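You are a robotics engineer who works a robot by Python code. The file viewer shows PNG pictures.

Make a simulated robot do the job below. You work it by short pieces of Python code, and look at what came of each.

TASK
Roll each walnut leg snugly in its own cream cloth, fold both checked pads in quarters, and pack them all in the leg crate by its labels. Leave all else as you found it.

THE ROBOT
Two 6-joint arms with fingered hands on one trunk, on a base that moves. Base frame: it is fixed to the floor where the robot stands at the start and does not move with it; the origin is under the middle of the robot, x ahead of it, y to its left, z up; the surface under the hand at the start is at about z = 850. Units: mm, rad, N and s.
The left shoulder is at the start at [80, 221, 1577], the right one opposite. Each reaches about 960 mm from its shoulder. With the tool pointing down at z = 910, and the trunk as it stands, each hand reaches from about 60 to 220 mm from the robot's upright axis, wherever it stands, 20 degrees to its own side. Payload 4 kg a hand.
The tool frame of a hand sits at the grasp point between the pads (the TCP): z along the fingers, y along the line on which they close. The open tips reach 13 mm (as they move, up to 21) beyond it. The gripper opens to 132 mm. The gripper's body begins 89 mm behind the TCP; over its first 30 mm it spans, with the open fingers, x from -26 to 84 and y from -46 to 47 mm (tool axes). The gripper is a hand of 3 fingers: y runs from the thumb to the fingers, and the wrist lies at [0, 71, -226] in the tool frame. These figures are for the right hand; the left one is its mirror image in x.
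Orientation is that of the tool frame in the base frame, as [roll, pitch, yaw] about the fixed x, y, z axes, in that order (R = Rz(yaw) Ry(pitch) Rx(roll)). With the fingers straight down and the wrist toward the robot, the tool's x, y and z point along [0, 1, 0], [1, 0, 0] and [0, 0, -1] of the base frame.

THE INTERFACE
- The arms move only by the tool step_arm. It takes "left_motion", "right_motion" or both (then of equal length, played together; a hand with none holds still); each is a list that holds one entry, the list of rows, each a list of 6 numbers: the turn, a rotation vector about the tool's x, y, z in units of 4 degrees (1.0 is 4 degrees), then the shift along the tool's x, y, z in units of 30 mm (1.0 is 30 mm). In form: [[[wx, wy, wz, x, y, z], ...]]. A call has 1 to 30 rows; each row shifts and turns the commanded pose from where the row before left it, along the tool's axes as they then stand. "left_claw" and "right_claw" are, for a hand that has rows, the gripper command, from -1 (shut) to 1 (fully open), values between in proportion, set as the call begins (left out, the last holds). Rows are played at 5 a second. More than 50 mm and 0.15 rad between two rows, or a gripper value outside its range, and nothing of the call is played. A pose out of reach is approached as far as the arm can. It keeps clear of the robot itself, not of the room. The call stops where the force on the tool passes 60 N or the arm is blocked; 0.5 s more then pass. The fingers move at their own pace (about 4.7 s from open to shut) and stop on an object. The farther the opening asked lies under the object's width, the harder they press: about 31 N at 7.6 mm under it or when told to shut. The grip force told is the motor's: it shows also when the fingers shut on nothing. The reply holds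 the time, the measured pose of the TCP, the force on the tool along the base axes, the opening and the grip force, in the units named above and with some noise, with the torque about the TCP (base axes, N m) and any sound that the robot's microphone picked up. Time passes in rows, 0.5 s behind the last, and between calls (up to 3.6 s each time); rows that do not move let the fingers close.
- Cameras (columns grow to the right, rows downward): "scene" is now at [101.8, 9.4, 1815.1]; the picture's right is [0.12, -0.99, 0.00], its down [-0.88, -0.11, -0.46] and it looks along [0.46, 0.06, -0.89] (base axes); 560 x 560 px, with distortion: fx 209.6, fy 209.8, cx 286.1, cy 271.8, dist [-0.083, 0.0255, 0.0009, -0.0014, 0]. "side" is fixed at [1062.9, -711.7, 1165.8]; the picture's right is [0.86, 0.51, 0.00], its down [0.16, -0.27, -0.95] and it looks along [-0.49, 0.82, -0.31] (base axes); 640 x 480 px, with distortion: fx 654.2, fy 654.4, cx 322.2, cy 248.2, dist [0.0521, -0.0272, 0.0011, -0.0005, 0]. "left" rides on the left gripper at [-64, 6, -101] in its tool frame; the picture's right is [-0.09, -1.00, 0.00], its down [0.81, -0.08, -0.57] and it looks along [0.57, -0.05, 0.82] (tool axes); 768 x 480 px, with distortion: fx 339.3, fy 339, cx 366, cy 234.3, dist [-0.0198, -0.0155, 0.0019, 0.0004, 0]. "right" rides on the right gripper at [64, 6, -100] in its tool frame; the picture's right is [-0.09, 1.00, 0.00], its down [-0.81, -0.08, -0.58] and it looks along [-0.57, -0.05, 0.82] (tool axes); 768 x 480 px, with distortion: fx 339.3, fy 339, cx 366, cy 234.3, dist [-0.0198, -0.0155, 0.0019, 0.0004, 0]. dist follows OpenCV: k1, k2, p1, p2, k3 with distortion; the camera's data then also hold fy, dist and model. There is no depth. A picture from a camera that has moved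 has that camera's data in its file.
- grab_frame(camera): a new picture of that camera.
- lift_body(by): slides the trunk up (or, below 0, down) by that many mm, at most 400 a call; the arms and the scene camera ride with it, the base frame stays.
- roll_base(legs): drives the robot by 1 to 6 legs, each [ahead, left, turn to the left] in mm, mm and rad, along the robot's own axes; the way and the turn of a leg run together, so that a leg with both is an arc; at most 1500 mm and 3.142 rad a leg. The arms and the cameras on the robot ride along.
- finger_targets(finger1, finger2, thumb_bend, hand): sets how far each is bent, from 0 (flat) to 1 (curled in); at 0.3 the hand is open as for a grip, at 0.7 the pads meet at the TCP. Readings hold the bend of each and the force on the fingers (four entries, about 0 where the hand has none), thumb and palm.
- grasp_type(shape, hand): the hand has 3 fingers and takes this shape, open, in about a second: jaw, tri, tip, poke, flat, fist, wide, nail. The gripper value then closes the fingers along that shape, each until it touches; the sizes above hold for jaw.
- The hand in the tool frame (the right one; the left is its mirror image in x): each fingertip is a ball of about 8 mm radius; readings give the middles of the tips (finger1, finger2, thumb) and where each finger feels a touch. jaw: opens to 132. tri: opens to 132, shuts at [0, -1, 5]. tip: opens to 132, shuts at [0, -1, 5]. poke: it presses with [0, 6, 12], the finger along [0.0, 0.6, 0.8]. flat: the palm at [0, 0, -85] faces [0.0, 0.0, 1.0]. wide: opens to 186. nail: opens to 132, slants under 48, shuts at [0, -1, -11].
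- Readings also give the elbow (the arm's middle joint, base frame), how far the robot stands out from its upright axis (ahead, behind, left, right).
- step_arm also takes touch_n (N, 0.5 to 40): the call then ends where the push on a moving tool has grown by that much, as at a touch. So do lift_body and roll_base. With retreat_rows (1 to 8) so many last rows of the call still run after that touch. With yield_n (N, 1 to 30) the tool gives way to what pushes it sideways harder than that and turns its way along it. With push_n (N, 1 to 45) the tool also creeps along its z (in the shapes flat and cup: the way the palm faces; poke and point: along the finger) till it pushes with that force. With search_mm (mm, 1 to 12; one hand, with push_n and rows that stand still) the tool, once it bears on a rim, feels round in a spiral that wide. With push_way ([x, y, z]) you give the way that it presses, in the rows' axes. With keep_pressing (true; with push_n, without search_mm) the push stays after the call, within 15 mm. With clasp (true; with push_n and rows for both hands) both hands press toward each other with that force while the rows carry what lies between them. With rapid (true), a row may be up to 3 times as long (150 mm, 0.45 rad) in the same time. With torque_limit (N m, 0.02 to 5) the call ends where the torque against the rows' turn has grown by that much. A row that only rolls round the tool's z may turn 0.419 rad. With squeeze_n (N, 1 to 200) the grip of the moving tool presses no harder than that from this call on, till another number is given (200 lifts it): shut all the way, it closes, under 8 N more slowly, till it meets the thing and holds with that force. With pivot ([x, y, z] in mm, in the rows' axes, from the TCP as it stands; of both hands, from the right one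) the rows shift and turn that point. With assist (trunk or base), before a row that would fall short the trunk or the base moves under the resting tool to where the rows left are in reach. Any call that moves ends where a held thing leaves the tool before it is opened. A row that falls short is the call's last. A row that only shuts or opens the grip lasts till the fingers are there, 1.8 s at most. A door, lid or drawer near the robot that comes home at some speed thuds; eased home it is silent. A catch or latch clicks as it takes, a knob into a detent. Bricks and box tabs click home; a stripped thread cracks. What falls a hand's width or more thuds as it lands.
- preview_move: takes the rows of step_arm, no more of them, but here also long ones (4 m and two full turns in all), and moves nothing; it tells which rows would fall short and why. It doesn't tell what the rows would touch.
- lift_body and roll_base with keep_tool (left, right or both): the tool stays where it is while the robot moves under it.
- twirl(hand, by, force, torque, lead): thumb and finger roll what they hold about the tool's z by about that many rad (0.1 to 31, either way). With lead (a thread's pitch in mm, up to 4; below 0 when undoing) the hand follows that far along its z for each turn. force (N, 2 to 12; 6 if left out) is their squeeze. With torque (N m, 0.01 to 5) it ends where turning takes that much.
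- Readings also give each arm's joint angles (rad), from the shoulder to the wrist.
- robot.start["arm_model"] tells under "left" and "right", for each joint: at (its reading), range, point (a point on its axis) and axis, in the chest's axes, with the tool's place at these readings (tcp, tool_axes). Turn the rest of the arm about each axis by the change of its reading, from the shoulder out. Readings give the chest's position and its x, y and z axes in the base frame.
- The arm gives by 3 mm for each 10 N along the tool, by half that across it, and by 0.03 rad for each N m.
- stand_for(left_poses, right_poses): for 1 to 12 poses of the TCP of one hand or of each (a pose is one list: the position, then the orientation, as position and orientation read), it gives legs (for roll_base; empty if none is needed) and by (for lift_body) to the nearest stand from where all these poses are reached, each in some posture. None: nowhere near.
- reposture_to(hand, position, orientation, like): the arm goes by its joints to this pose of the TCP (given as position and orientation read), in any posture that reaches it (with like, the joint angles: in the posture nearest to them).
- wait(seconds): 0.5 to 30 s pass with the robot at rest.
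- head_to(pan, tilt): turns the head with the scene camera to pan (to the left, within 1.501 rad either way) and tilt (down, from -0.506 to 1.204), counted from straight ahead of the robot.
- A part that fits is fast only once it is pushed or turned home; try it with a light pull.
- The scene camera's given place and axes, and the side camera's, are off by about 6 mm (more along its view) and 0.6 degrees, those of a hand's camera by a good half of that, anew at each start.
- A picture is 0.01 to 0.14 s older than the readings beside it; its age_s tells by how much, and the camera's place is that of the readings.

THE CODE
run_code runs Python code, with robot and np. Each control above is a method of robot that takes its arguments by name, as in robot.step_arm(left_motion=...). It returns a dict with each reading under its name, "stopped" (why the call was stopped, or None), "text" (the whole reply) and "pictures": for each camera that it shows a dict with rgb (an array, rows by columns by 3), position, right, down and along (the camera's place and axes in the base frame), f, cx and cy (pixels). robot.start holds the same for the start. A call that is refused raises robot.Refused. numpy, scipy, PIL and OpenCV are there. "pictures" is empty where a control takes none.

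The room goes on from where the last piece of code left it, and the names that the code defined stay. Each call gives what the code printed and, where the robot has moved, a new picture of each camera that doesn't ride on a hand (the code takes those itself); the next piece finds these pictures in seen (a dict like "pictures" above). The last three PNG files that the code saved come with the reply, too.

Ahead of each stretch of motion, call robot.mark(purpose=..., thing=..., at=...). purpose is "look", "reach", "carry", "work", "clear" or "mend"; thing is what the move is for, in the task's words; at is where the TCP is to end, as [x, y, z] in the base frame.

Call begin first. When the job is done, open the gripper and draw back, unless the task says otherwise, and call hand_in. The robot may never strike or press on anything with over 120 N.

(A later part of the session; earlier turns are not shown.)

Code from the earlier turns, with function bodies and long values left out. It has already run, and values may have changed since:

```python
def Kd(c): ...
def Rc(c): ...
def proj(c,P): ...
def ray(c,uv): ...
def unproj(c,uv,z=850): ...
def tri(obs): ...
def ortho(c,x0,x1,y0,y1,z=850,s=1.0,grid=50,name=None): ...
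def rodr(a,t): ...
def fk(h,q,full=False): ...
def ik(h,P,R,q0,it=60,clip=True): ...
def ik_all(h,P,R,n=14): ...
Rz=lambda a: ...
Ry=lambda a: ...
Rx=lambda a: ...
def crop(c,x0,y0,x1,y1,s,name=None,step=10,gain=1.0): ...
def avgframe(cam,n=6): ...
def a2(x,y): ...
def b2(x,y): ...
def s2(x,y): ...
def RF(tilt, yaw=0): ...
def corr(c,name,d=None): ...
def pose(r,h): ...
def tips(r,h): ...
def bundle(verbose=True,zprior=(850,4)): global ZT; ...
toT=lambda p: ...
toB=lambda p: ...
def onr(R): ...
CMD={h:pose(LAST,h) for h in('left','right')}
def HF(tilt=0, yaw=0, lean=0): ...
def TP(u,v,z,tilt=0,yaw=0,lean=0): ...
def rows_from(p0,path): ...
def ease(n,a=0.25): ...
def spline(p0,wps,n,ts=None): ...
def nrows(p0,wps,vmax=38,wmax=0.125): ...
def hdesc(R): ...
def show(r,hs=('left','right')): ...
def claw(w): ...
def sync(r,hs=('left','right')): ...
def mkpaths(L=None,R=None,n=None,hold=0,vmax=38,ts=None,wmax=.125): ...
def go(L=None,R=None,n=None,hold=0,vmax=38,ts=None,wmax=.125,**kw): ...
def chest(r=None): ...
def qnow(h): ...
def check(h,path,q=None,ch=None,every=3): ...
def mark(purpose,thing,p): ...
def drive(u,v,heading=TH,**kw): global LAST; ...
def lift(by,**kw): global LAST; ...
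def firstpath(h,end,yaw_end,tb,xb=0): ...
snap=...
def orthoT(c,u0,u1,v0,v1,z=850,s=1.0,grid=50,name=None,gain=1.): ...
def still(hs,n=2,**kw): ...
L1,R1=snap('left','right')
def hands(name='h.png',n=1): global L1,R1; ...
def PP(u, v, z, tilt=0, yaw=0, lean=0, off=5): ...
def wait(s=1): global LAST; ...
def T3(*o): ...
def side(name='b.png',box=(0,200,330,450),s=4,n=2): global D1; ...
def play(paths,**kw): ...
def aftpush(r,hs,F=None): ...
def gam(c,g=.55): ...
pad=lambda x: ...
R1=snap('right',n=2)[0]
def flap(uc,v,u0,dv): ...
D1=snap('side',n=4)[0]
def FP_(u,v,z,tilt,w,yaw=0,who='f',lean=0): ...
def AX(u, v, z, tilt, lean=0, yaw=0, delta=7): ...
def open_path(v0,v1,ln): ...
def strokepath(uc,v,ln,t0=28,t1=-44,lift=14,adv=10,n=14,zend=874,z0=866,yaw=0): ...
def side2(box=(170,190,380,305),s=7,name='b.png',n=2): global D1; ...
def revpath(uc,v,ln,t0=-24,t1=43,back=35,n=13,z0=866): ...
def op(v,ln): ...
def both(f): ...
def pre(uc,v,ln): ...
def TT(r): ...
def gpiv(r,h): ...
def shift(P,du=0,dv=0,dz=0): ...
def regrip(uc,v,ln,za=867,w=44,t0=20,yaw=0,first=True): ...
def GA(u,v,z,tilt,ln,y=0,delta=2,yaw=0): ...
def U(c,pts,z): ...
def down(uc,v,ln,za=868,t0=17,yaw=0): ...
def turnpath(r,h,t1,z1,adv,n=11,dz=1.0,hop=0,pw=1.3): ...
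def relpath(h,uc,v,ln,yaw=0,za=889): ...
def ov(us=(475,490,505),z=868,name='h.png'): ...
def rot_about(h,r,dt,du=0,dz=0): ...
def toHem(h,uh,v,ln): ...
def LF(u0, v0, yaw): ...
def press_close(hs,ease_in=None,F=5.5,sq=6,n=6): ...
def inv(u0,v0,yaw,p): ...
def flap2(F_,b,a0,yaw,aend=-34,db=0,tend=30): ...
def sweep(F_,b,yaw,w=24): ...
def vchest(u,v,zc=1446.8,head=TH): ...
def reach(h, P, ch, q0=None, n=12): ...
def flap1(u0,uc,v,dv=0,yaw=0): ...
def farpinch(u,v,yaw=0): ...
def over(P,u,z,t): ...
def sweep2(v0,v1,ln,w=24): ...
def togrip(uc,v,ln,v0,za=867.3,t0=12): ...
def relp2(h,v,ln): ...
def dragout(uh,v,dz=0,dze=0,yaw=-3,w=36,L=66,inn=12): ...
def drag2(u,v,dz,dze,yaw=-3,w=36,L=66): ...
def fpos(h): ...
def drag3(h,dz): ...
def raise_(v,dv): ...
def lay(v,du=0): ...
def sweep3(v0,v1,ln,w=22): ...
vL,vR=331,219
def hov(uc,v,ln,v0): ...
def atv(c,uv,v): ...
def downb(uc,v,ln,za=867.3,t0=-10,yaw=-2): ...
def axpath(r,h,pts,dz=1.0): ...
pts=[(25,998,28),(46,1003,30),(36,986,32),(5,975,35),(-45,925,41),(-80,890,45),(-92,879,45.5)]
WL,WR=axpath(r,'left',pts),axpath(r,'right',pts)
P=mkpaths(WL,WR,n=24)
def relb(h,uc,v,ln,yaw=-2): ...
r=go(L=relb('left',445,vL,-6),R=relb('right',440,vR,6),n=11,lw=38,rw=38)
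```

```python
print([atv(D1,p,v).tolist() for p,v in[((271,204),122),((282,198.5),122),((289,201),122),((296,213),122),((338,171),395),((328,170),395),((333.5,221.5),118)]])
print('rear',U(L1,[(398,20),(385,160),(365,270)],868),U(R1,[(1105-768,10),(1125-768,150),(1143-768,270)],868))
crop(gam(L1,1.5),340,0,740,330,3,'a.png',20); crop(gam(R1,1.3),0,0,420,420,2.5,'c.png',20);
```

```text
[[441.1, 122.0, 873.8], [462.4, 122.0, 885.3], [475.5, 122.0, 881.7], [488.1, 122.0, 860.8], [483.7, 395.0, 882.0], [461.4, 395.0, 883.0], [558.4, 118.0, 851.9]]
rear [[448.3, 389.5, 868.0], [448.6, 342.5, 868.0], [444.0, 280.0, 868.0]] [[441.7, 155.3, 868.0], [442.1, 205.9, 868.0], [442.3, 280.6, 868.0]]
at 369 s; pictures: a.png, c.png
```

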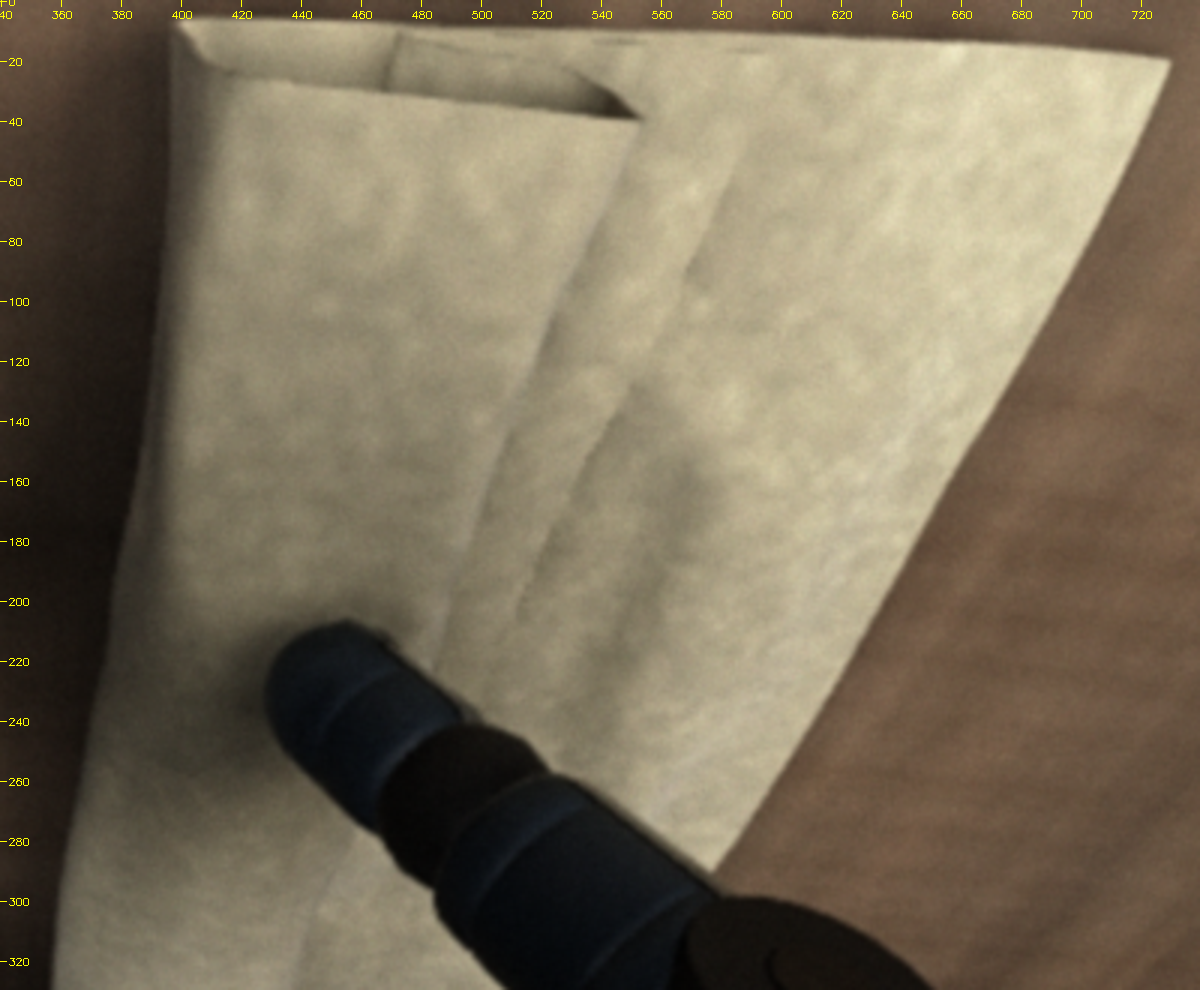

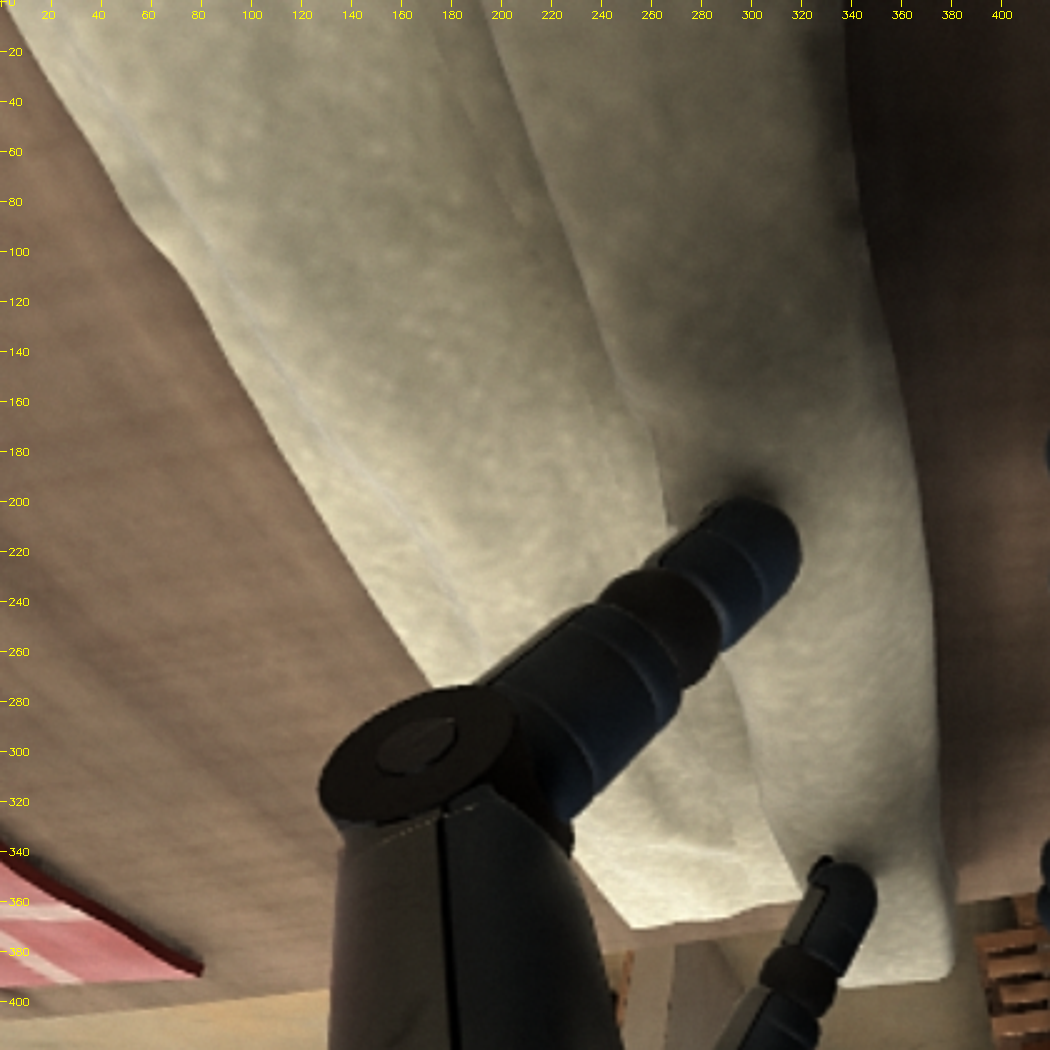

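```python
def downb(uc,v,ln,za=867.5,t0=-20,yaw=-2,delta=3): return [GA(uc-6,v,za+26,-10,ln,0,yaw=yaw),GA(uc+2,v,za+14,-16,ln,-1,yaw=yaw),GA(uc,v,za,t0,ln,-2,delta=delta,yaw=yaw)]
uL,uR=467,463
mark('reach','walnut leg in its cream cloth',downb(uR,vR,6)[-1])
r=go(L=downb(uL,vL,-6),R=downb(uR,vR,6),n=8,hold=1,lw=43,rw=43); TT(r)
mark('work','roll the walnut leg in its cloth',CMD['right'])
if max(abs(r['left_wrist_force'][2]),abs(r['right_wrist_force'][2]))<9:
    r=still(['left','right'],2,lw=0,rw=0,squeeze_n=12); TT(r)
print(r['left_fingertips'],r['right_fingertips'])
hands(); side2((220,140,430,240),7)
```

```text
t 371.8 stopped None
  left [468.6 331.  875.8] tilt,yaw,lean [-20.   -2.3  -5.7] err [ 0.7 -0.9  0.1] F [ 0.9 -0.4  2.2] w 42.4 g 0.2 ff [0.0, 0.0, 0.0, 0.0, 0.1, 0.0]
  right [464.2 219.3 875.9] tilt,yaw,lean [-19.7  -2.    6. ] err [0.4 1.2 0.2] F [ 0.8 -0.6  2. ] w 41.3 g 0.1 ff [0.0, 0.0, 0.0, 0.1, 0.1, 0.0]
   ["left joints allow a turn about the tool's z of: [0.175, -1.222]", "right joints allow a turn about the tool's z of: [1.047, -0.349]"]
   tips left [[439.9, 344.1, 878.9], [439.0, 320.8, 881.8], [496.7, 328.5, 861.5]] gap 60.4
   tips right [[433.7, 208.1, 879.2], [435.8, 232.1, 880.5], [490.7, 220.4, 861.9]] gap 58.8
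t 373.7 stopped None
  left [467.9 331.1 875.4] tilt,yaw,lean [-20.1  -2.2  -5.8] err [ 0.  -0.7 -0.3] F [-0.5 -0.2  0.6] w 22.6 g 12.2 ff [0.3, 0.4, 0.0, 0.0, 0.8, 0.1]
  right [464.2 219.1 875.3] tilt,yaw,lean [-19.8  -2.2   6. ] err [ 0.4  0.9 -0.4] F [ 1.  -1.5  0.7] w 25.0 g 11.9 ff [0.1, 0.4, 0.1, 0.0, 0.9, 0.0]
   ['left_mean force: [0.39, -0.25, 0.87]', 'left_touch: [[-11.8, 12.5, 6.4], [10.9, 10.8, 6.4], [0.5, -17.0, 4.9]]', 'right_mean force: [0.62, -0.87, 0.78]', 'right_touch: [-, [-10.7, 11.8, 5.0], [-0.3, -17.1, 4.7]]', "left joints allow a turn about the tool's z of: [0.175, -1.222]", "right joints allow a turn about the tool's z of: [1.047, -0.349]"]
   tips left [[448.6, 344.0, 875.2], [447.6, 319.4, 877.4], [490.2, 328.8, 861.9]] gap 44.6
   tips right [[441.7, 208.2, 874.2], [444.3, 231.4, 877.1], [485.7, 220.0, 862.0]] gap 44.8
[[-12.1, 19.0, 5.8], [12.6, 18.9, 6.1], [0.1, -25.7, 5.1]] [[11.8, 20.9, 7.3], [-11.7, 19.4, 6.3], [-0.4, -24.7, 5.4]]
at 374 s; pictures: scene, side, h.png, b.png
```

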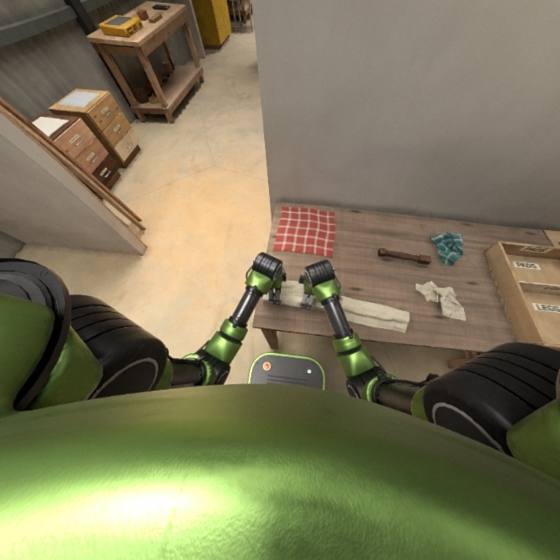

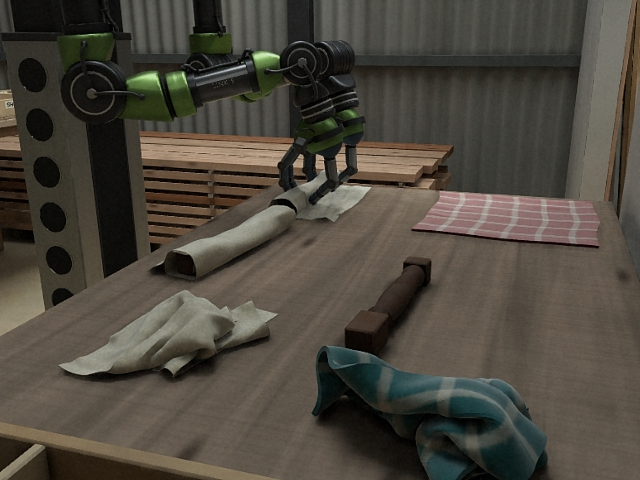

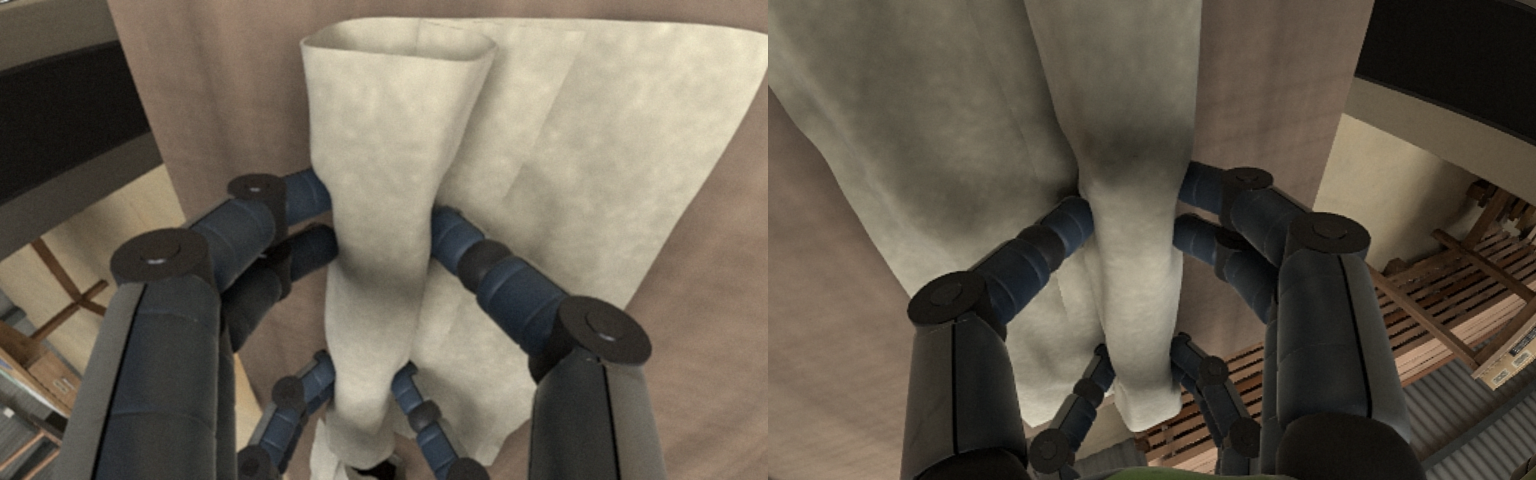

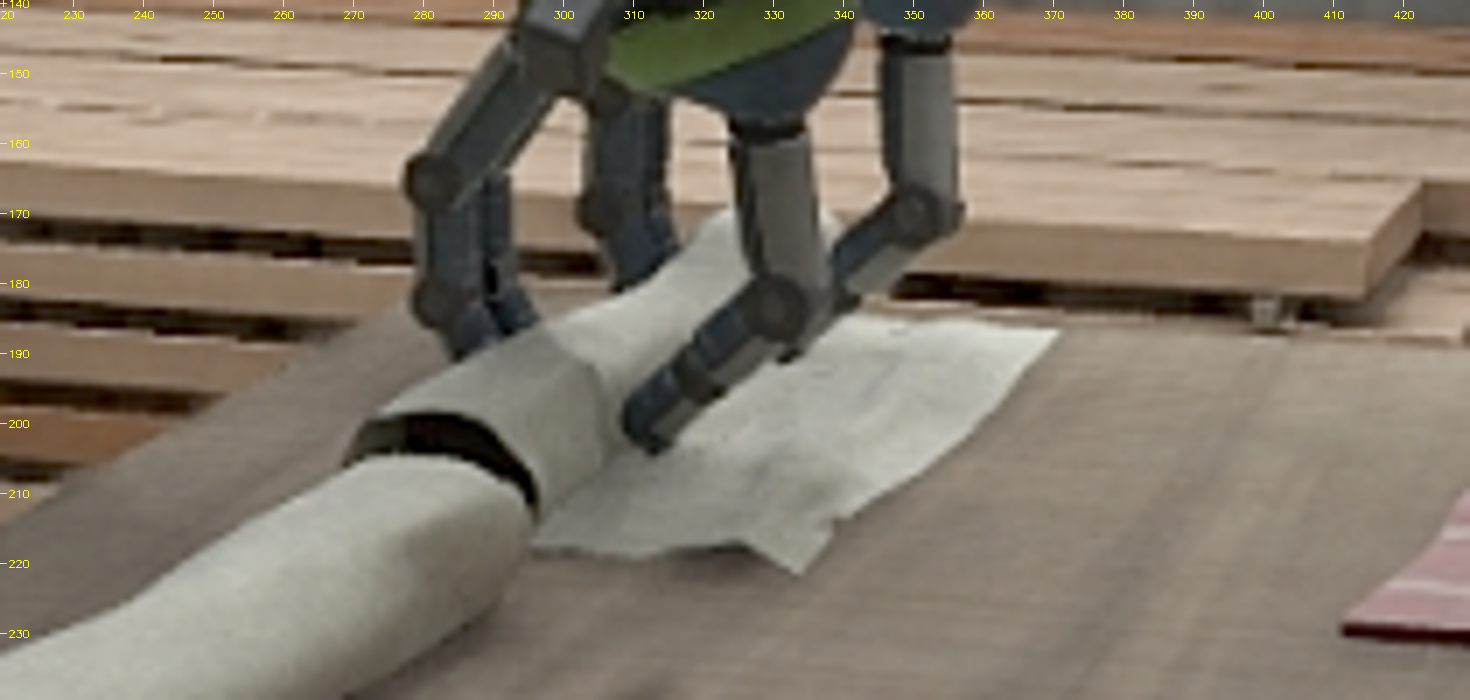

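```python
hands(n=2); side2((220,140,430,240),6,'b.png'); S1=snap('scene',n=2)[0]
orthoT(S1,330,760,20,480,850,2,50,'o.png',1.0)
show(r); TT(r)
```

```text
t 373.7 stopped None
  left [467.9 331.1 875.4] tilt,yaw,lean [-20.1  -2.2  -5.8] err [ 0.  -0.7 -0.3] F [-0.5 -0.2  0.6] w 22.6 g 12.2 ff [0.3, 0.4, 0.0, 0.0, 0.8, 0.1]
  right [464.2 219.1 875.3] tilt,yaw,lean [-19.8  -2.2   6. ] err [ 0.4  0.9 -0.4] F [ 1.  -1.5  0.7] w 25.0 g 11.9 ff [0.1, 0.4, 0.1, 0.0, 0.9, 0.0]
   ['left_mean force: [0.39, -0.25, 0.87]', 'left_touch: [[-11.8, 12.5, 6.4], [10.9, 10.8, 6.4], [0.5, -17.0, 4.9]]', 'right_mean force: [0.62, -0.87, 0.78]', 'right_touch: [-, [-10.7, 11.8, 5.0], [-0.3, -17.1, 4.7]]', "left joints allow a turn about the tool's z of: [0.175, -1.222]", "right joints allow a turn about the tool's z of: [1.047, -0.349]"]
   tips left [[448.6, 344.0, 875.2], [447.6, 319.4, 877.4], [490.2, 328.8, 861.9]] gap 44.6
   tips right [[441.7, 208.2, 874.2], [444.3, 231.4, 877.1], [485.7, 220.0, 862.0]] gap 44.8
at 374 s; pictures: h.png, b.png, o.png
```

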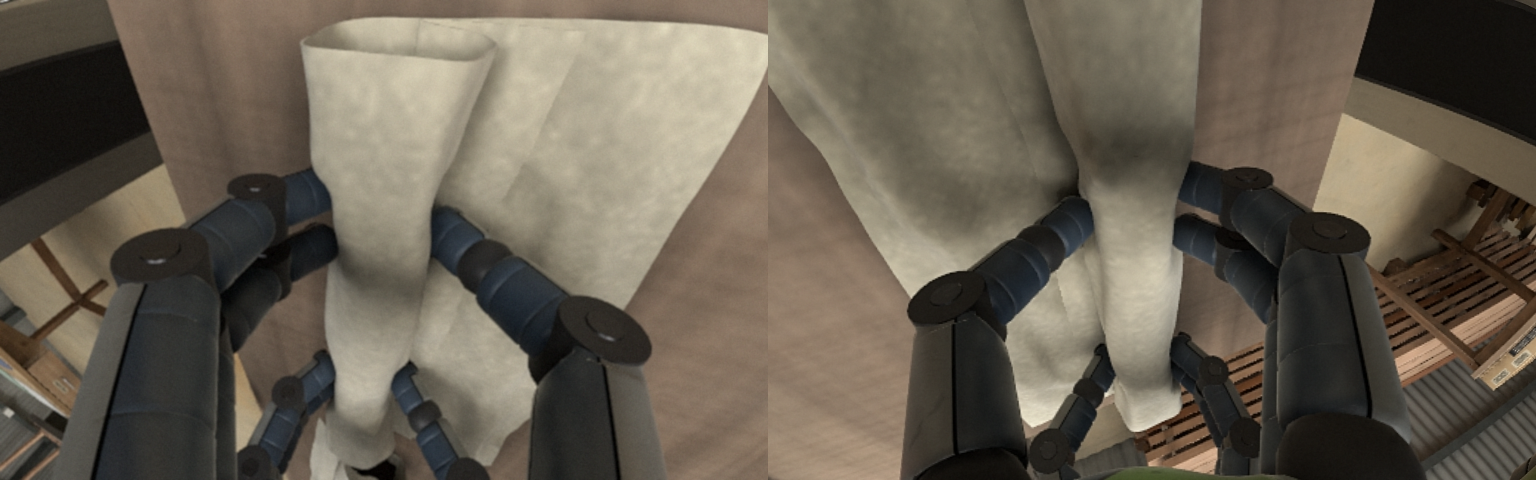

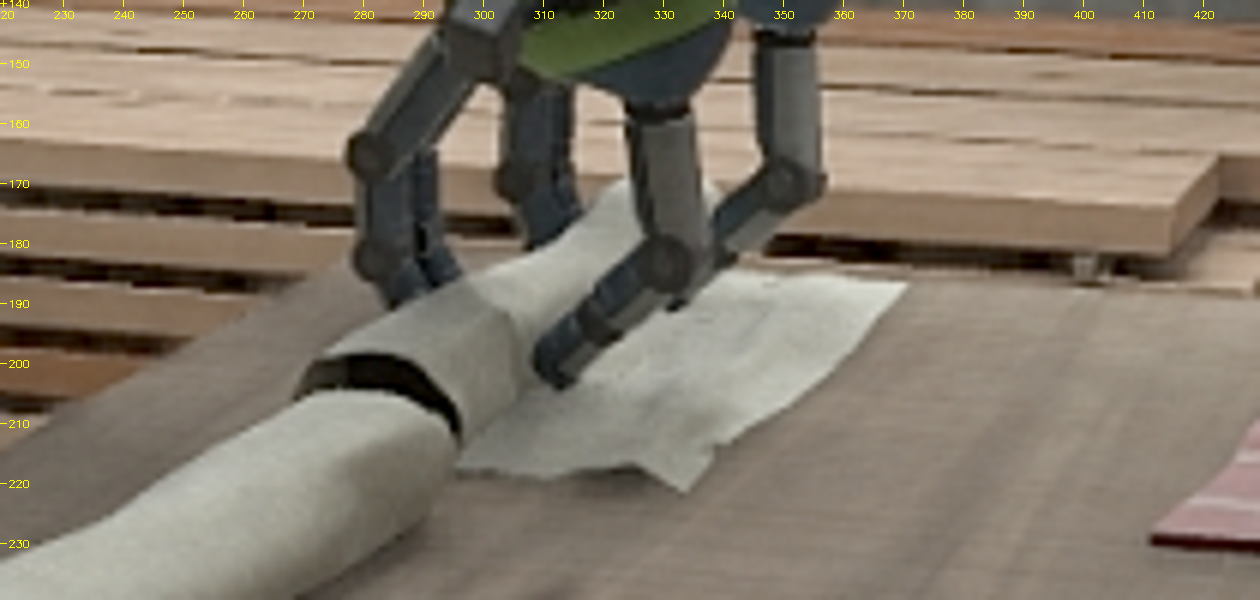

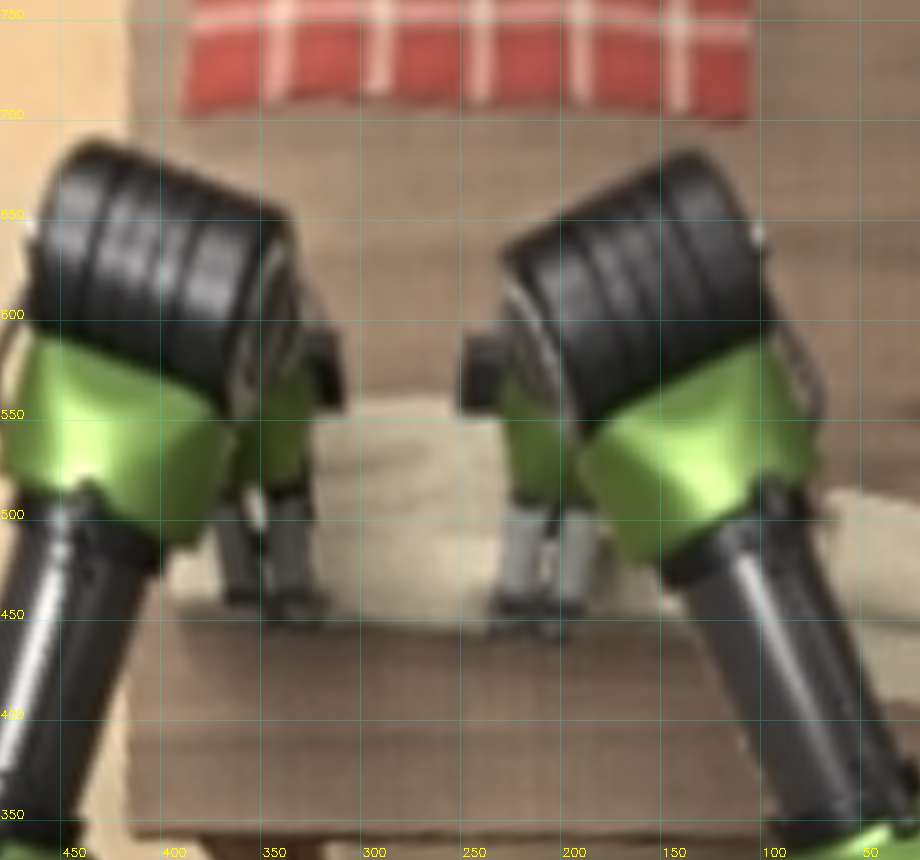

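```python
P={h:turnpath(r,h,44,873.8,adv=-24,n=13,dz=2.5,hop=2,pw=1.0) for h in('left','right')}
for h in P: print(check(h,P[h],every=4))
mark('work','walnut leg in its cream cloth',P['right'][-1])
r=play({h:p+[p[-1]] for h,p in P.items()}); show(r); TT(r)
hands(n=2); side2((220,140,430,240),6,'b.png')
```

```text
left axis [468.3 330.9 867. ] -> [444.3 330.9 873.8]
right axis [463.1 219.1 866.8] -> [439.1 219.1 873.8]
left 0 [-0.36 -0.11  1.91 -0.03 -1.41 -2.8 ]  dq 0.03
left 4 [-0.49 -0.36  2.1  -0.27 -1.04 -2.59]  dq 0.12
left 8 [-0.78 -0.56  2.07 -1.05 -0.75 -1.8 ]  dq 0.26
left 12 [-1.04 -0.59  1.9  -1.61 -0.99 -1.22]  dq 0.04
[-1.04 -0.59  1.9  -1.61 -0.99 -1.22]
right 0 [-0.48 -0.08  1.88 -0.1  -1.42 -2.62]  dq 0.02
right 4 [-0.66 -0.3   2.06 -0.42 -1.13 -2.35]  dq 0.12
right 8 [-0.98 -0.46  2.01 -1.11 -1.01 -1.7 ]  dq 0.19
right 12 [-1.21 -0.47  1.84 -1.53 -1.22 -1.29]  dq 0.03
[-1.21 -0.47  1.84 -1.53 -1.22 -1.29]
t 377.1 stopped None
  left [434.6 329.9 879.9] tilt,yaw,lean [44.8 -2.3 -5.8] err [-1.7 -1.7  2.7] F [-2.6  2.9  4.6] w 13.3 g 11.9 ff [0.1, 0.1, 0.1, 0.0, 0.1, 0.1]
  right [429.7 221.1 881.4] tilt,yaw,lean [44.4 -1.7  6.4] err [-1.7  2.3  3. ] F [-1.2 -2.   3.2] w 13.8 g 5.2 ff [0.0, 0.0, 0.1, 0.1, 2.3, 0.0]
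   ['right_touch: [-, -, [4.8, -14.2, 13.6]]', "left joints allow a turn about the tool's z of: [0.873, -5.236]", "right joints allow a turn about the tool's z of: [4.712, -1.047]"]
t 377.1 stopped None
  left [434.6 329.9 879.9] tilt,yaw,lean [44.8 -2.3 -5.8] err [-1.7 -1.7  2.7] F [-2.6  2.9  4.6] w 13.3 g 11.9 ff [0.1, 0.1, 0.1, 0.0, 0.1, 0.1]
  right [429.7 221.1 881.4] tilt,yaw,lean [44.4 -1.7  6.4] err [-1.7  2.3  3. ] F [-1.2 -2.   3.2] w 13.8 g 5.2 ff [0.0, 0.0, 0.1, 0.1, 2.3, 0.0]
   ['right_touch: [-, -, [4.8, -14.2, 13.6]]', "left joints allow a turn about the tool's z of: [0.873, -5.236]", "right joints allow a turn about the tool's z of: [4.712, -1.047]"]
   tips left [[431.8, 341.2, 871.0], [432.1, 317.3, 872.7], [448.5, 329.8, 889.1]] gap 23.8
   tips right [[424.6, 211.0, 869.9], [425.8, 234.5, 872.8], [441.3, 219.8, 888.9]] gap 24.0
at 377 s; pictures: scene, side, h.png, b.png
```

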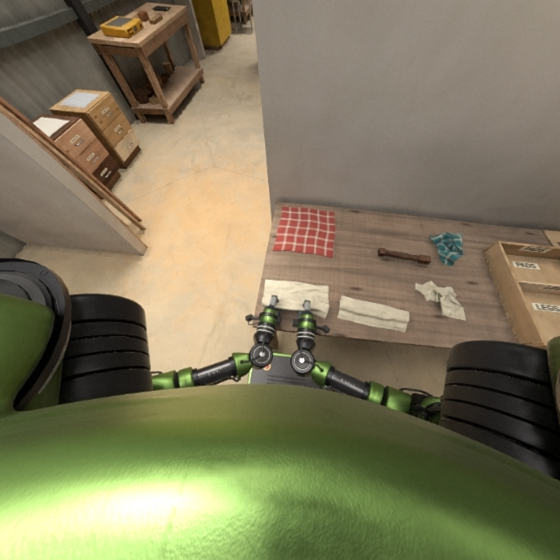

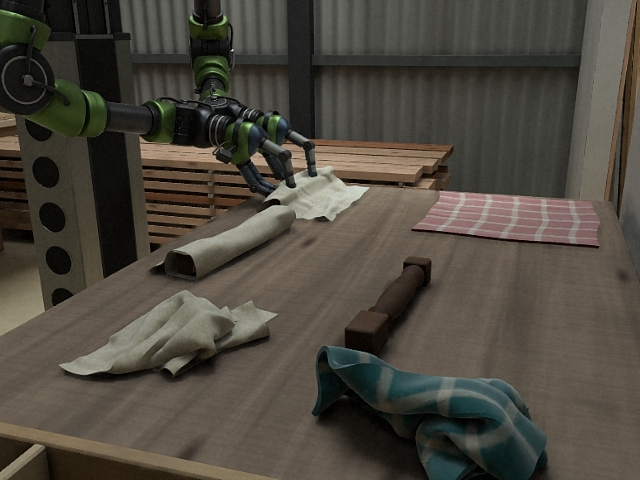

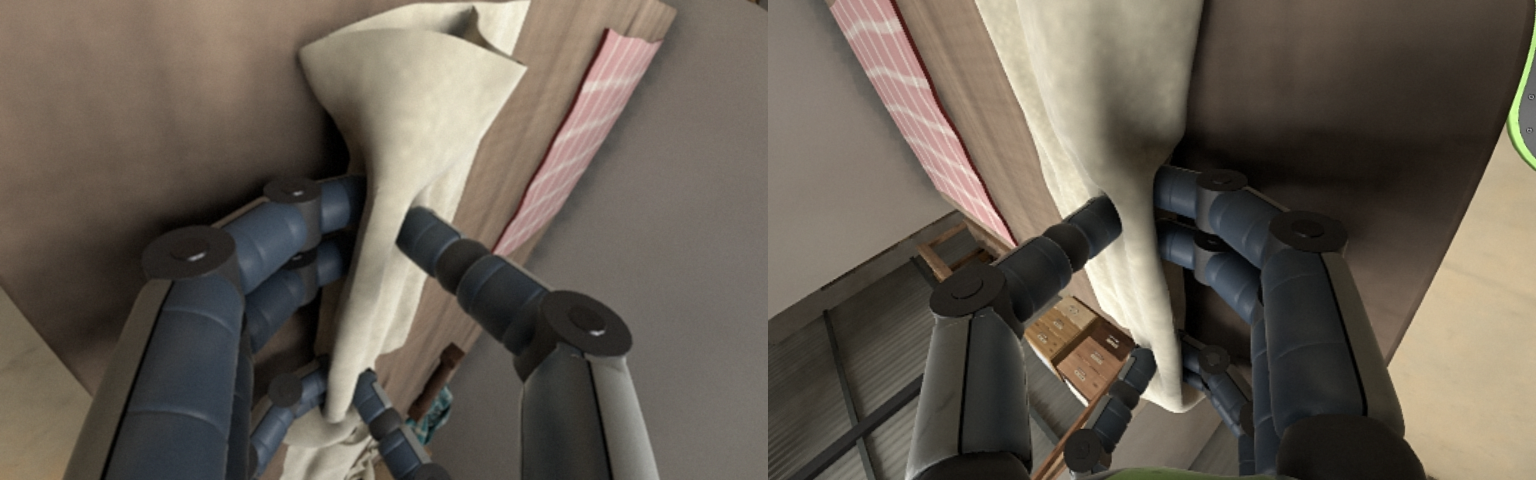

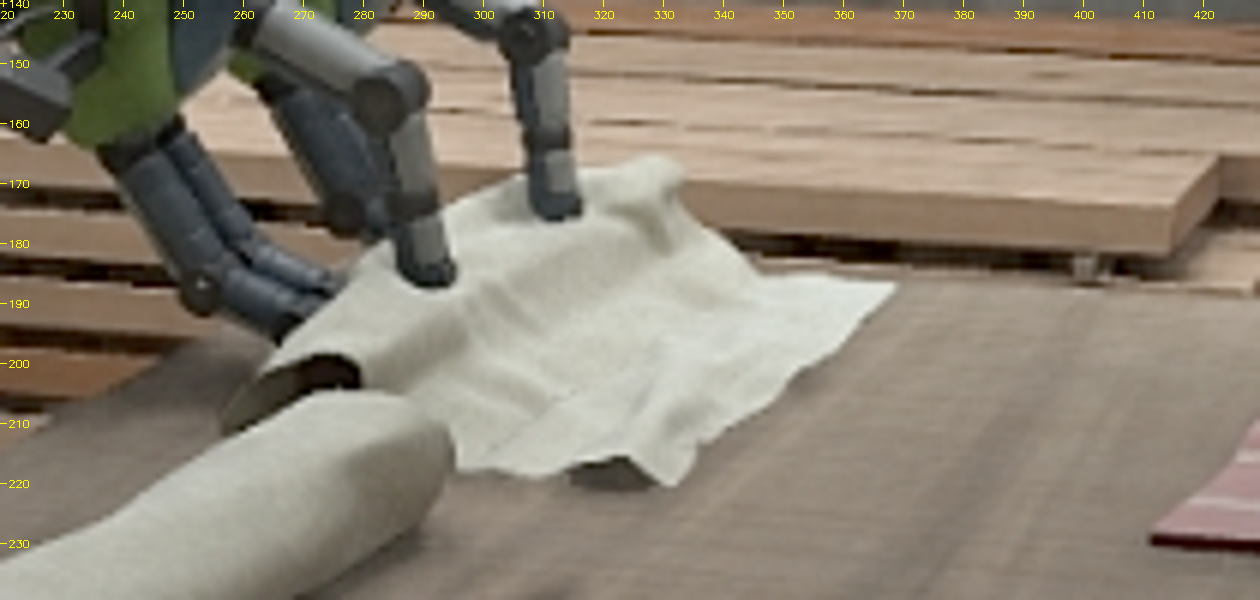

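```python
hands(n=2); side2((240,150,380,230),10,'b.png',n=3); S1=snap('scene',n=3)[0]
orthoT(S1,330,640,60,450,850,3,50,'o.png',1.0)
print(atv(D1,(277,203),142), atv(D1,(258,211),118), U(D1,[(333,221),(369,187),(297,217),(345,186)],851))
g=robot.grab_frame(camera='left'); print({k:g[k] for k in g if 'width' in k or 'grip_force' in k or 'clock' in k})
```

```text
[444.5 142.  871. ] [417.2 118.  860.2] [[555.7, 123.7, 851.0], [551.6, 396.7, 851.0], [486.5, 130.9, 851.0], [500.1, 392.2, 851.0]]
{}
at 377 s; pictures: h.png, b.png, o.png
```

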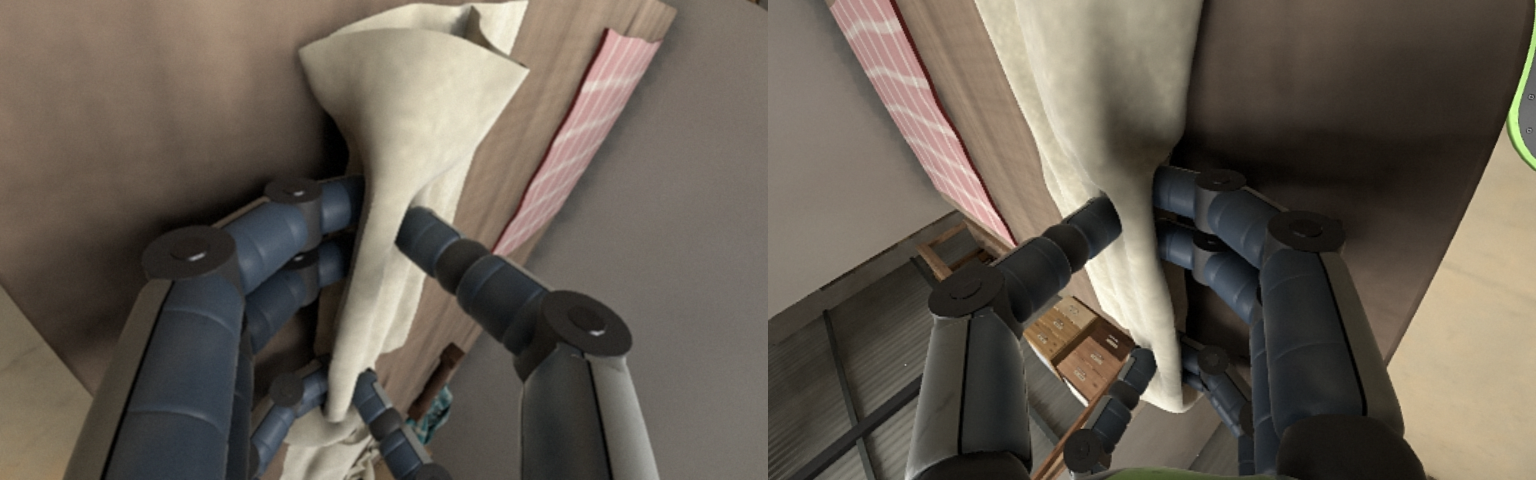

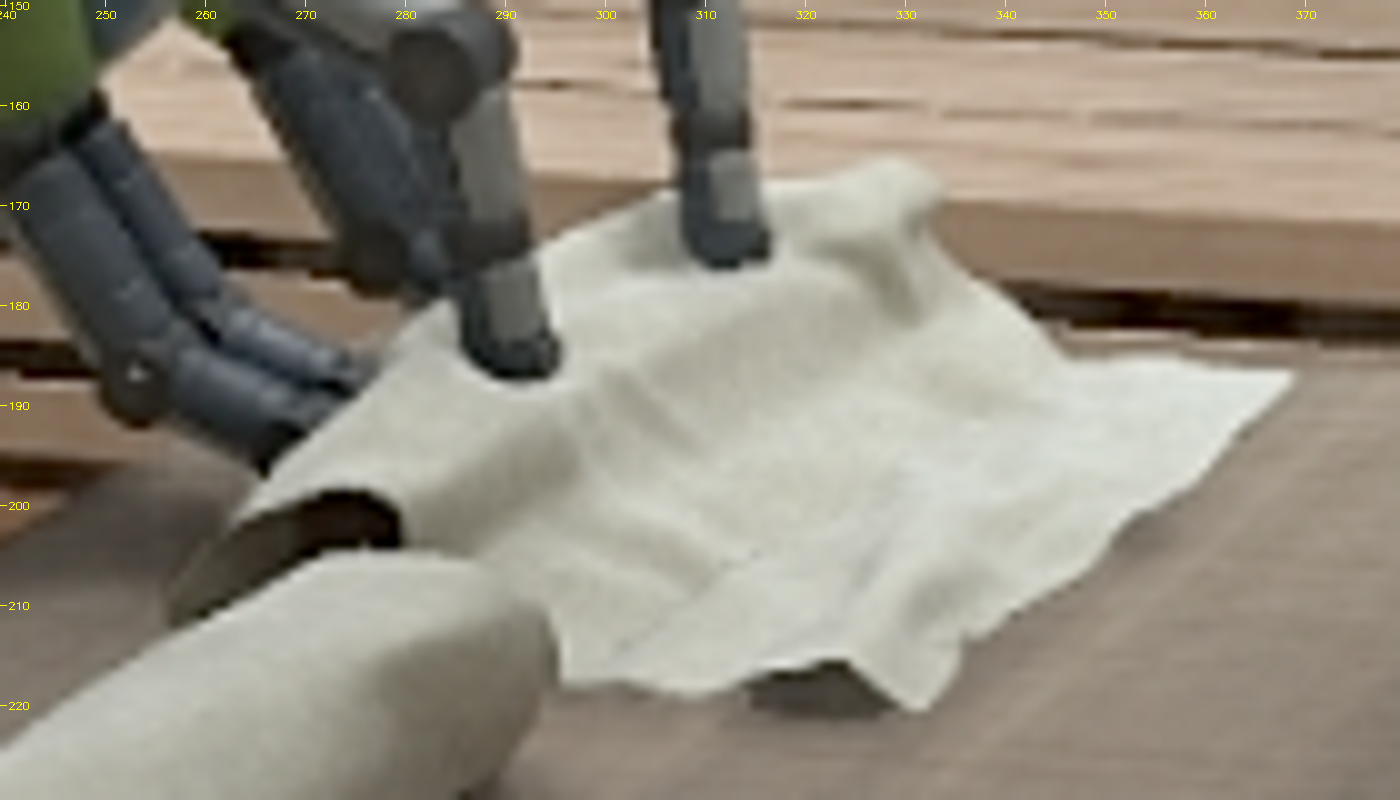

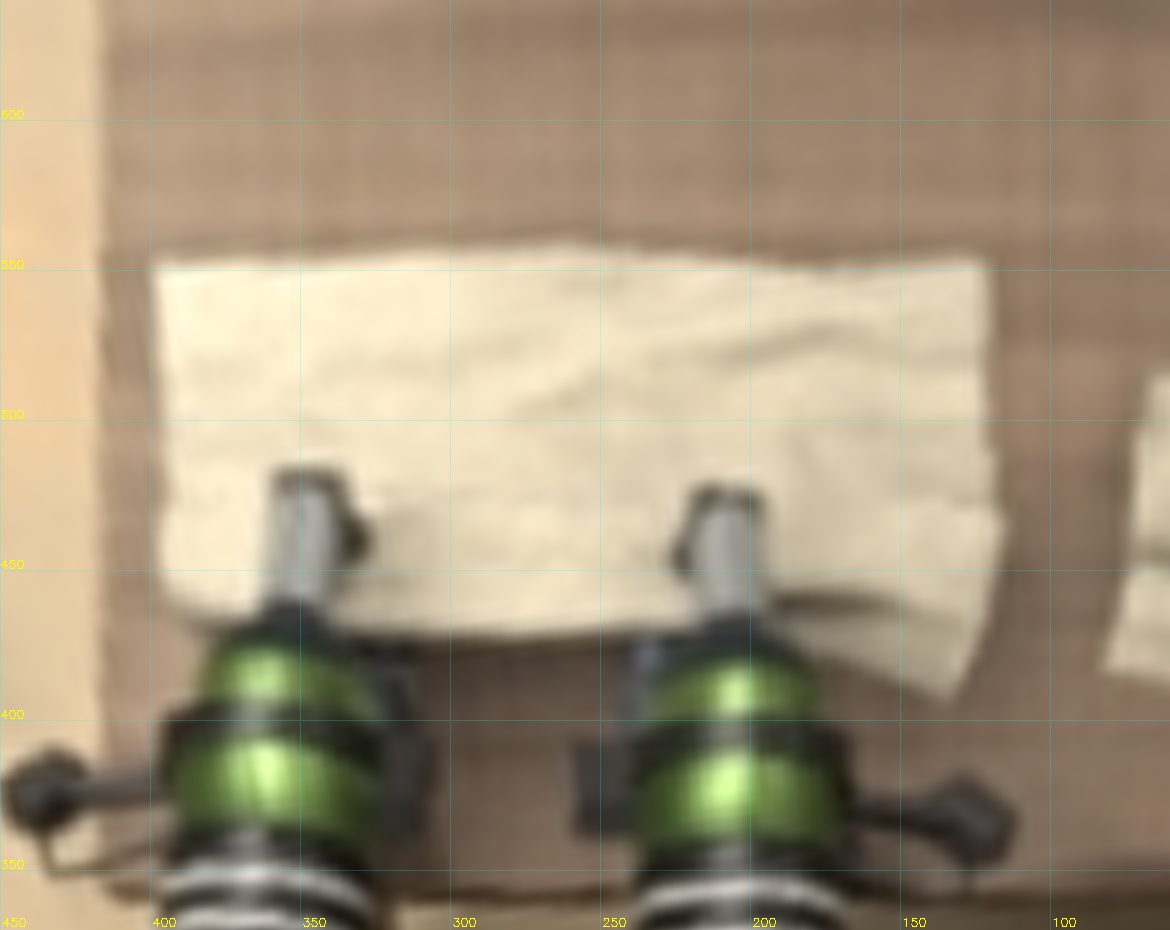

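```python
ucL,ucR=450,446
Lw=[shift(CMD['left'],0,0,3),shift(CMD['left'],0,0,9),GA(ucL-4,vL,891,24,-6,0,yaw=-2),GA(ucL,vL,892,-6,-6,0,yaw=-2)]
Rw=[shift(CMD['right'],0,0,3),shift(CMD['right'],0,0,9),GA(ucR-4,vR,891,24,6,0,yaw=-2),GA(ucR,vR,892,-6,6,0,yaw=-2)]
mark('mend','walnut leg in its cream cloth',Rw[-1])
r=go(L=Lw,R=Rw,n=15,ts=[0,3,6,10,15],lw=44,rw=44); show(r); TT(r)
hands(n=2); ov((432,447,462),866); side2((240,150,380,230),10,'b.png',n=3)
```

```text
t 382.3 stopped None
  left [451.1 330.9 898.9] tilt,yaw,lean [-6.  -2.1 -6.1] err [ 0.3 -0.8 -0. ] F [ 0.2 -0.5  0.3] w 43.9 g 0.1 ff [0.0, 0.0, 0.0, 0.0, 0.0, 0.0]
  right [446.6 220.  899.4] tilt,yaw,lean [-6.  -2.   6.1] err [-0.1  1.7  0.5] F [0.4 0.1 0.8] w 44.7 g 0.0 ff [0.0, 0.1, 0.0, 0.1, 0.0, 0.0]
   ["left joints allow a turn about the tool's z of: [0.175, -1.222]", "right joints allow a turn about the tool's z of: [1.047, -0.349]"]
t 382.3 stopped None
  left [451.1 330.9 898.9] tilt,yaw,lean [-6.  -2.1 -6.1] err [ 0.3 -0.8 -0. ] F [ 0.2 -0.5  0.3] w 43.9 g 0.1 ff [0.0, 0.0, 0.0, 0.0, 0.0, 0.0]
  right [446.6 220.  899.4] tilt,yaw,lean [-6.  -2.   6.1] err [-0.1  1.7  0.5] F [0.4 0.1 0.8] w 44.7 g 0.0 ff [0.0, 0.1, 0.0, 0.1, 0.0, 0.0]
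   ["left joints allow a turn about the tool's z of: [0.175, -1.222]", "right joints allow a turn about the tool's z of: [1.047, -0.349]"]
   tips left [[421.4, 344.1, 895.7], [420.5, 320.0, 897.7], [481.0, 329.2, 891.5]] gap 60.4
   tips right [[416.4, 209.3, 896.8], [415.6, 232.7, 897.3], [477.4, 220.1, 891.6]] gap 61.6
at 382 s; pictures: scene, side, h.png, b.png
```

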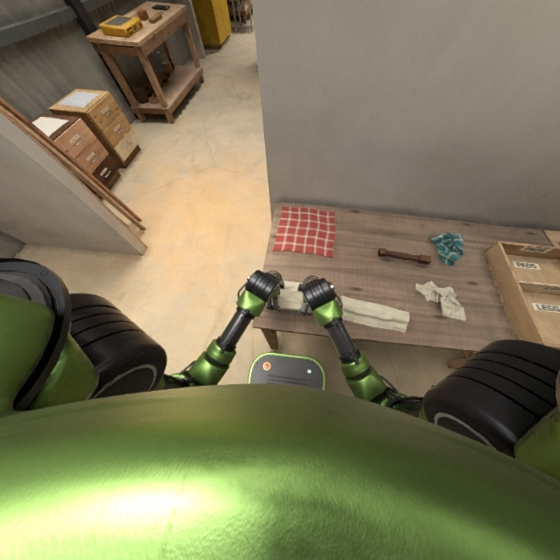

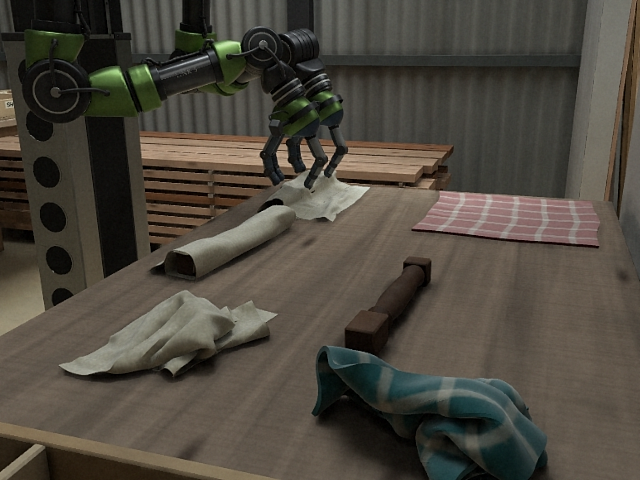

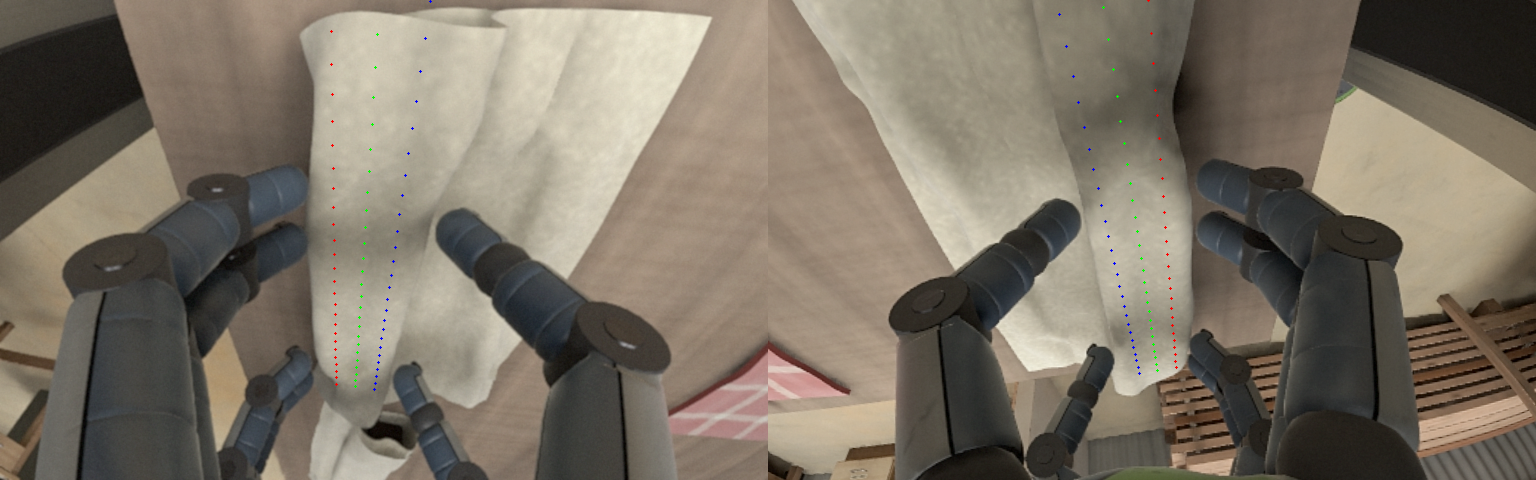

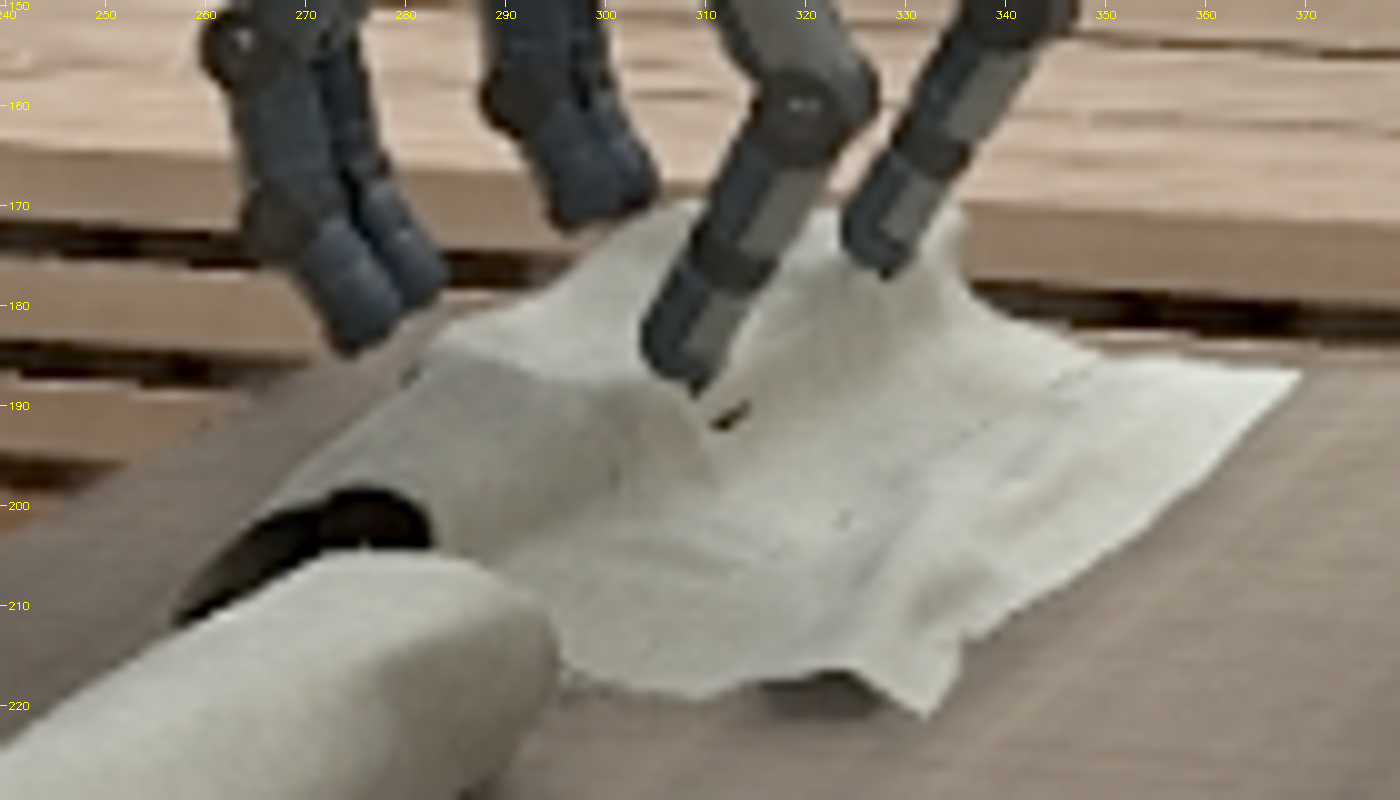

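```python
for v in(240,260,280,300): print(atv(D1,(312,191),v))
print([atv(D1,p,142) for p in((272,202),(282,202),(277,199))])
crop(gam(L1,.8),270,0,620,440,3,'a.png'); crop(gam(R1,.8),200,0,480,440,3,'c.png')
print(U(L1,[(580,15),(540,130),(710,17),(500,380),(470,405)],852))
print(U(R1,[(30,5),(260,370),(90,85)],851))
```

```text
[477.8 240.  873.1]
[471.  260.  868.2]
[464.1 280.  863.2]
[457.2 300.  858.2]
[array([434.8, 142. , 872.2]), array([454.2, 142. , 873.5]), array([444.7, 142. , 878.4])]
[[512.1, 394.0, 852.0], [513.2, 353.8, 852.0], [554.7, 399.4, 852.0], [557.3, 156.7, 852.0], [546.4, 108.3, 852.0]]
[[553.7, 137.1, 851.0], [554.0, 398.9, 851.0], [547.9, 167.9, 851.0]]
at 382 s; pictures: a.png, c.png
```

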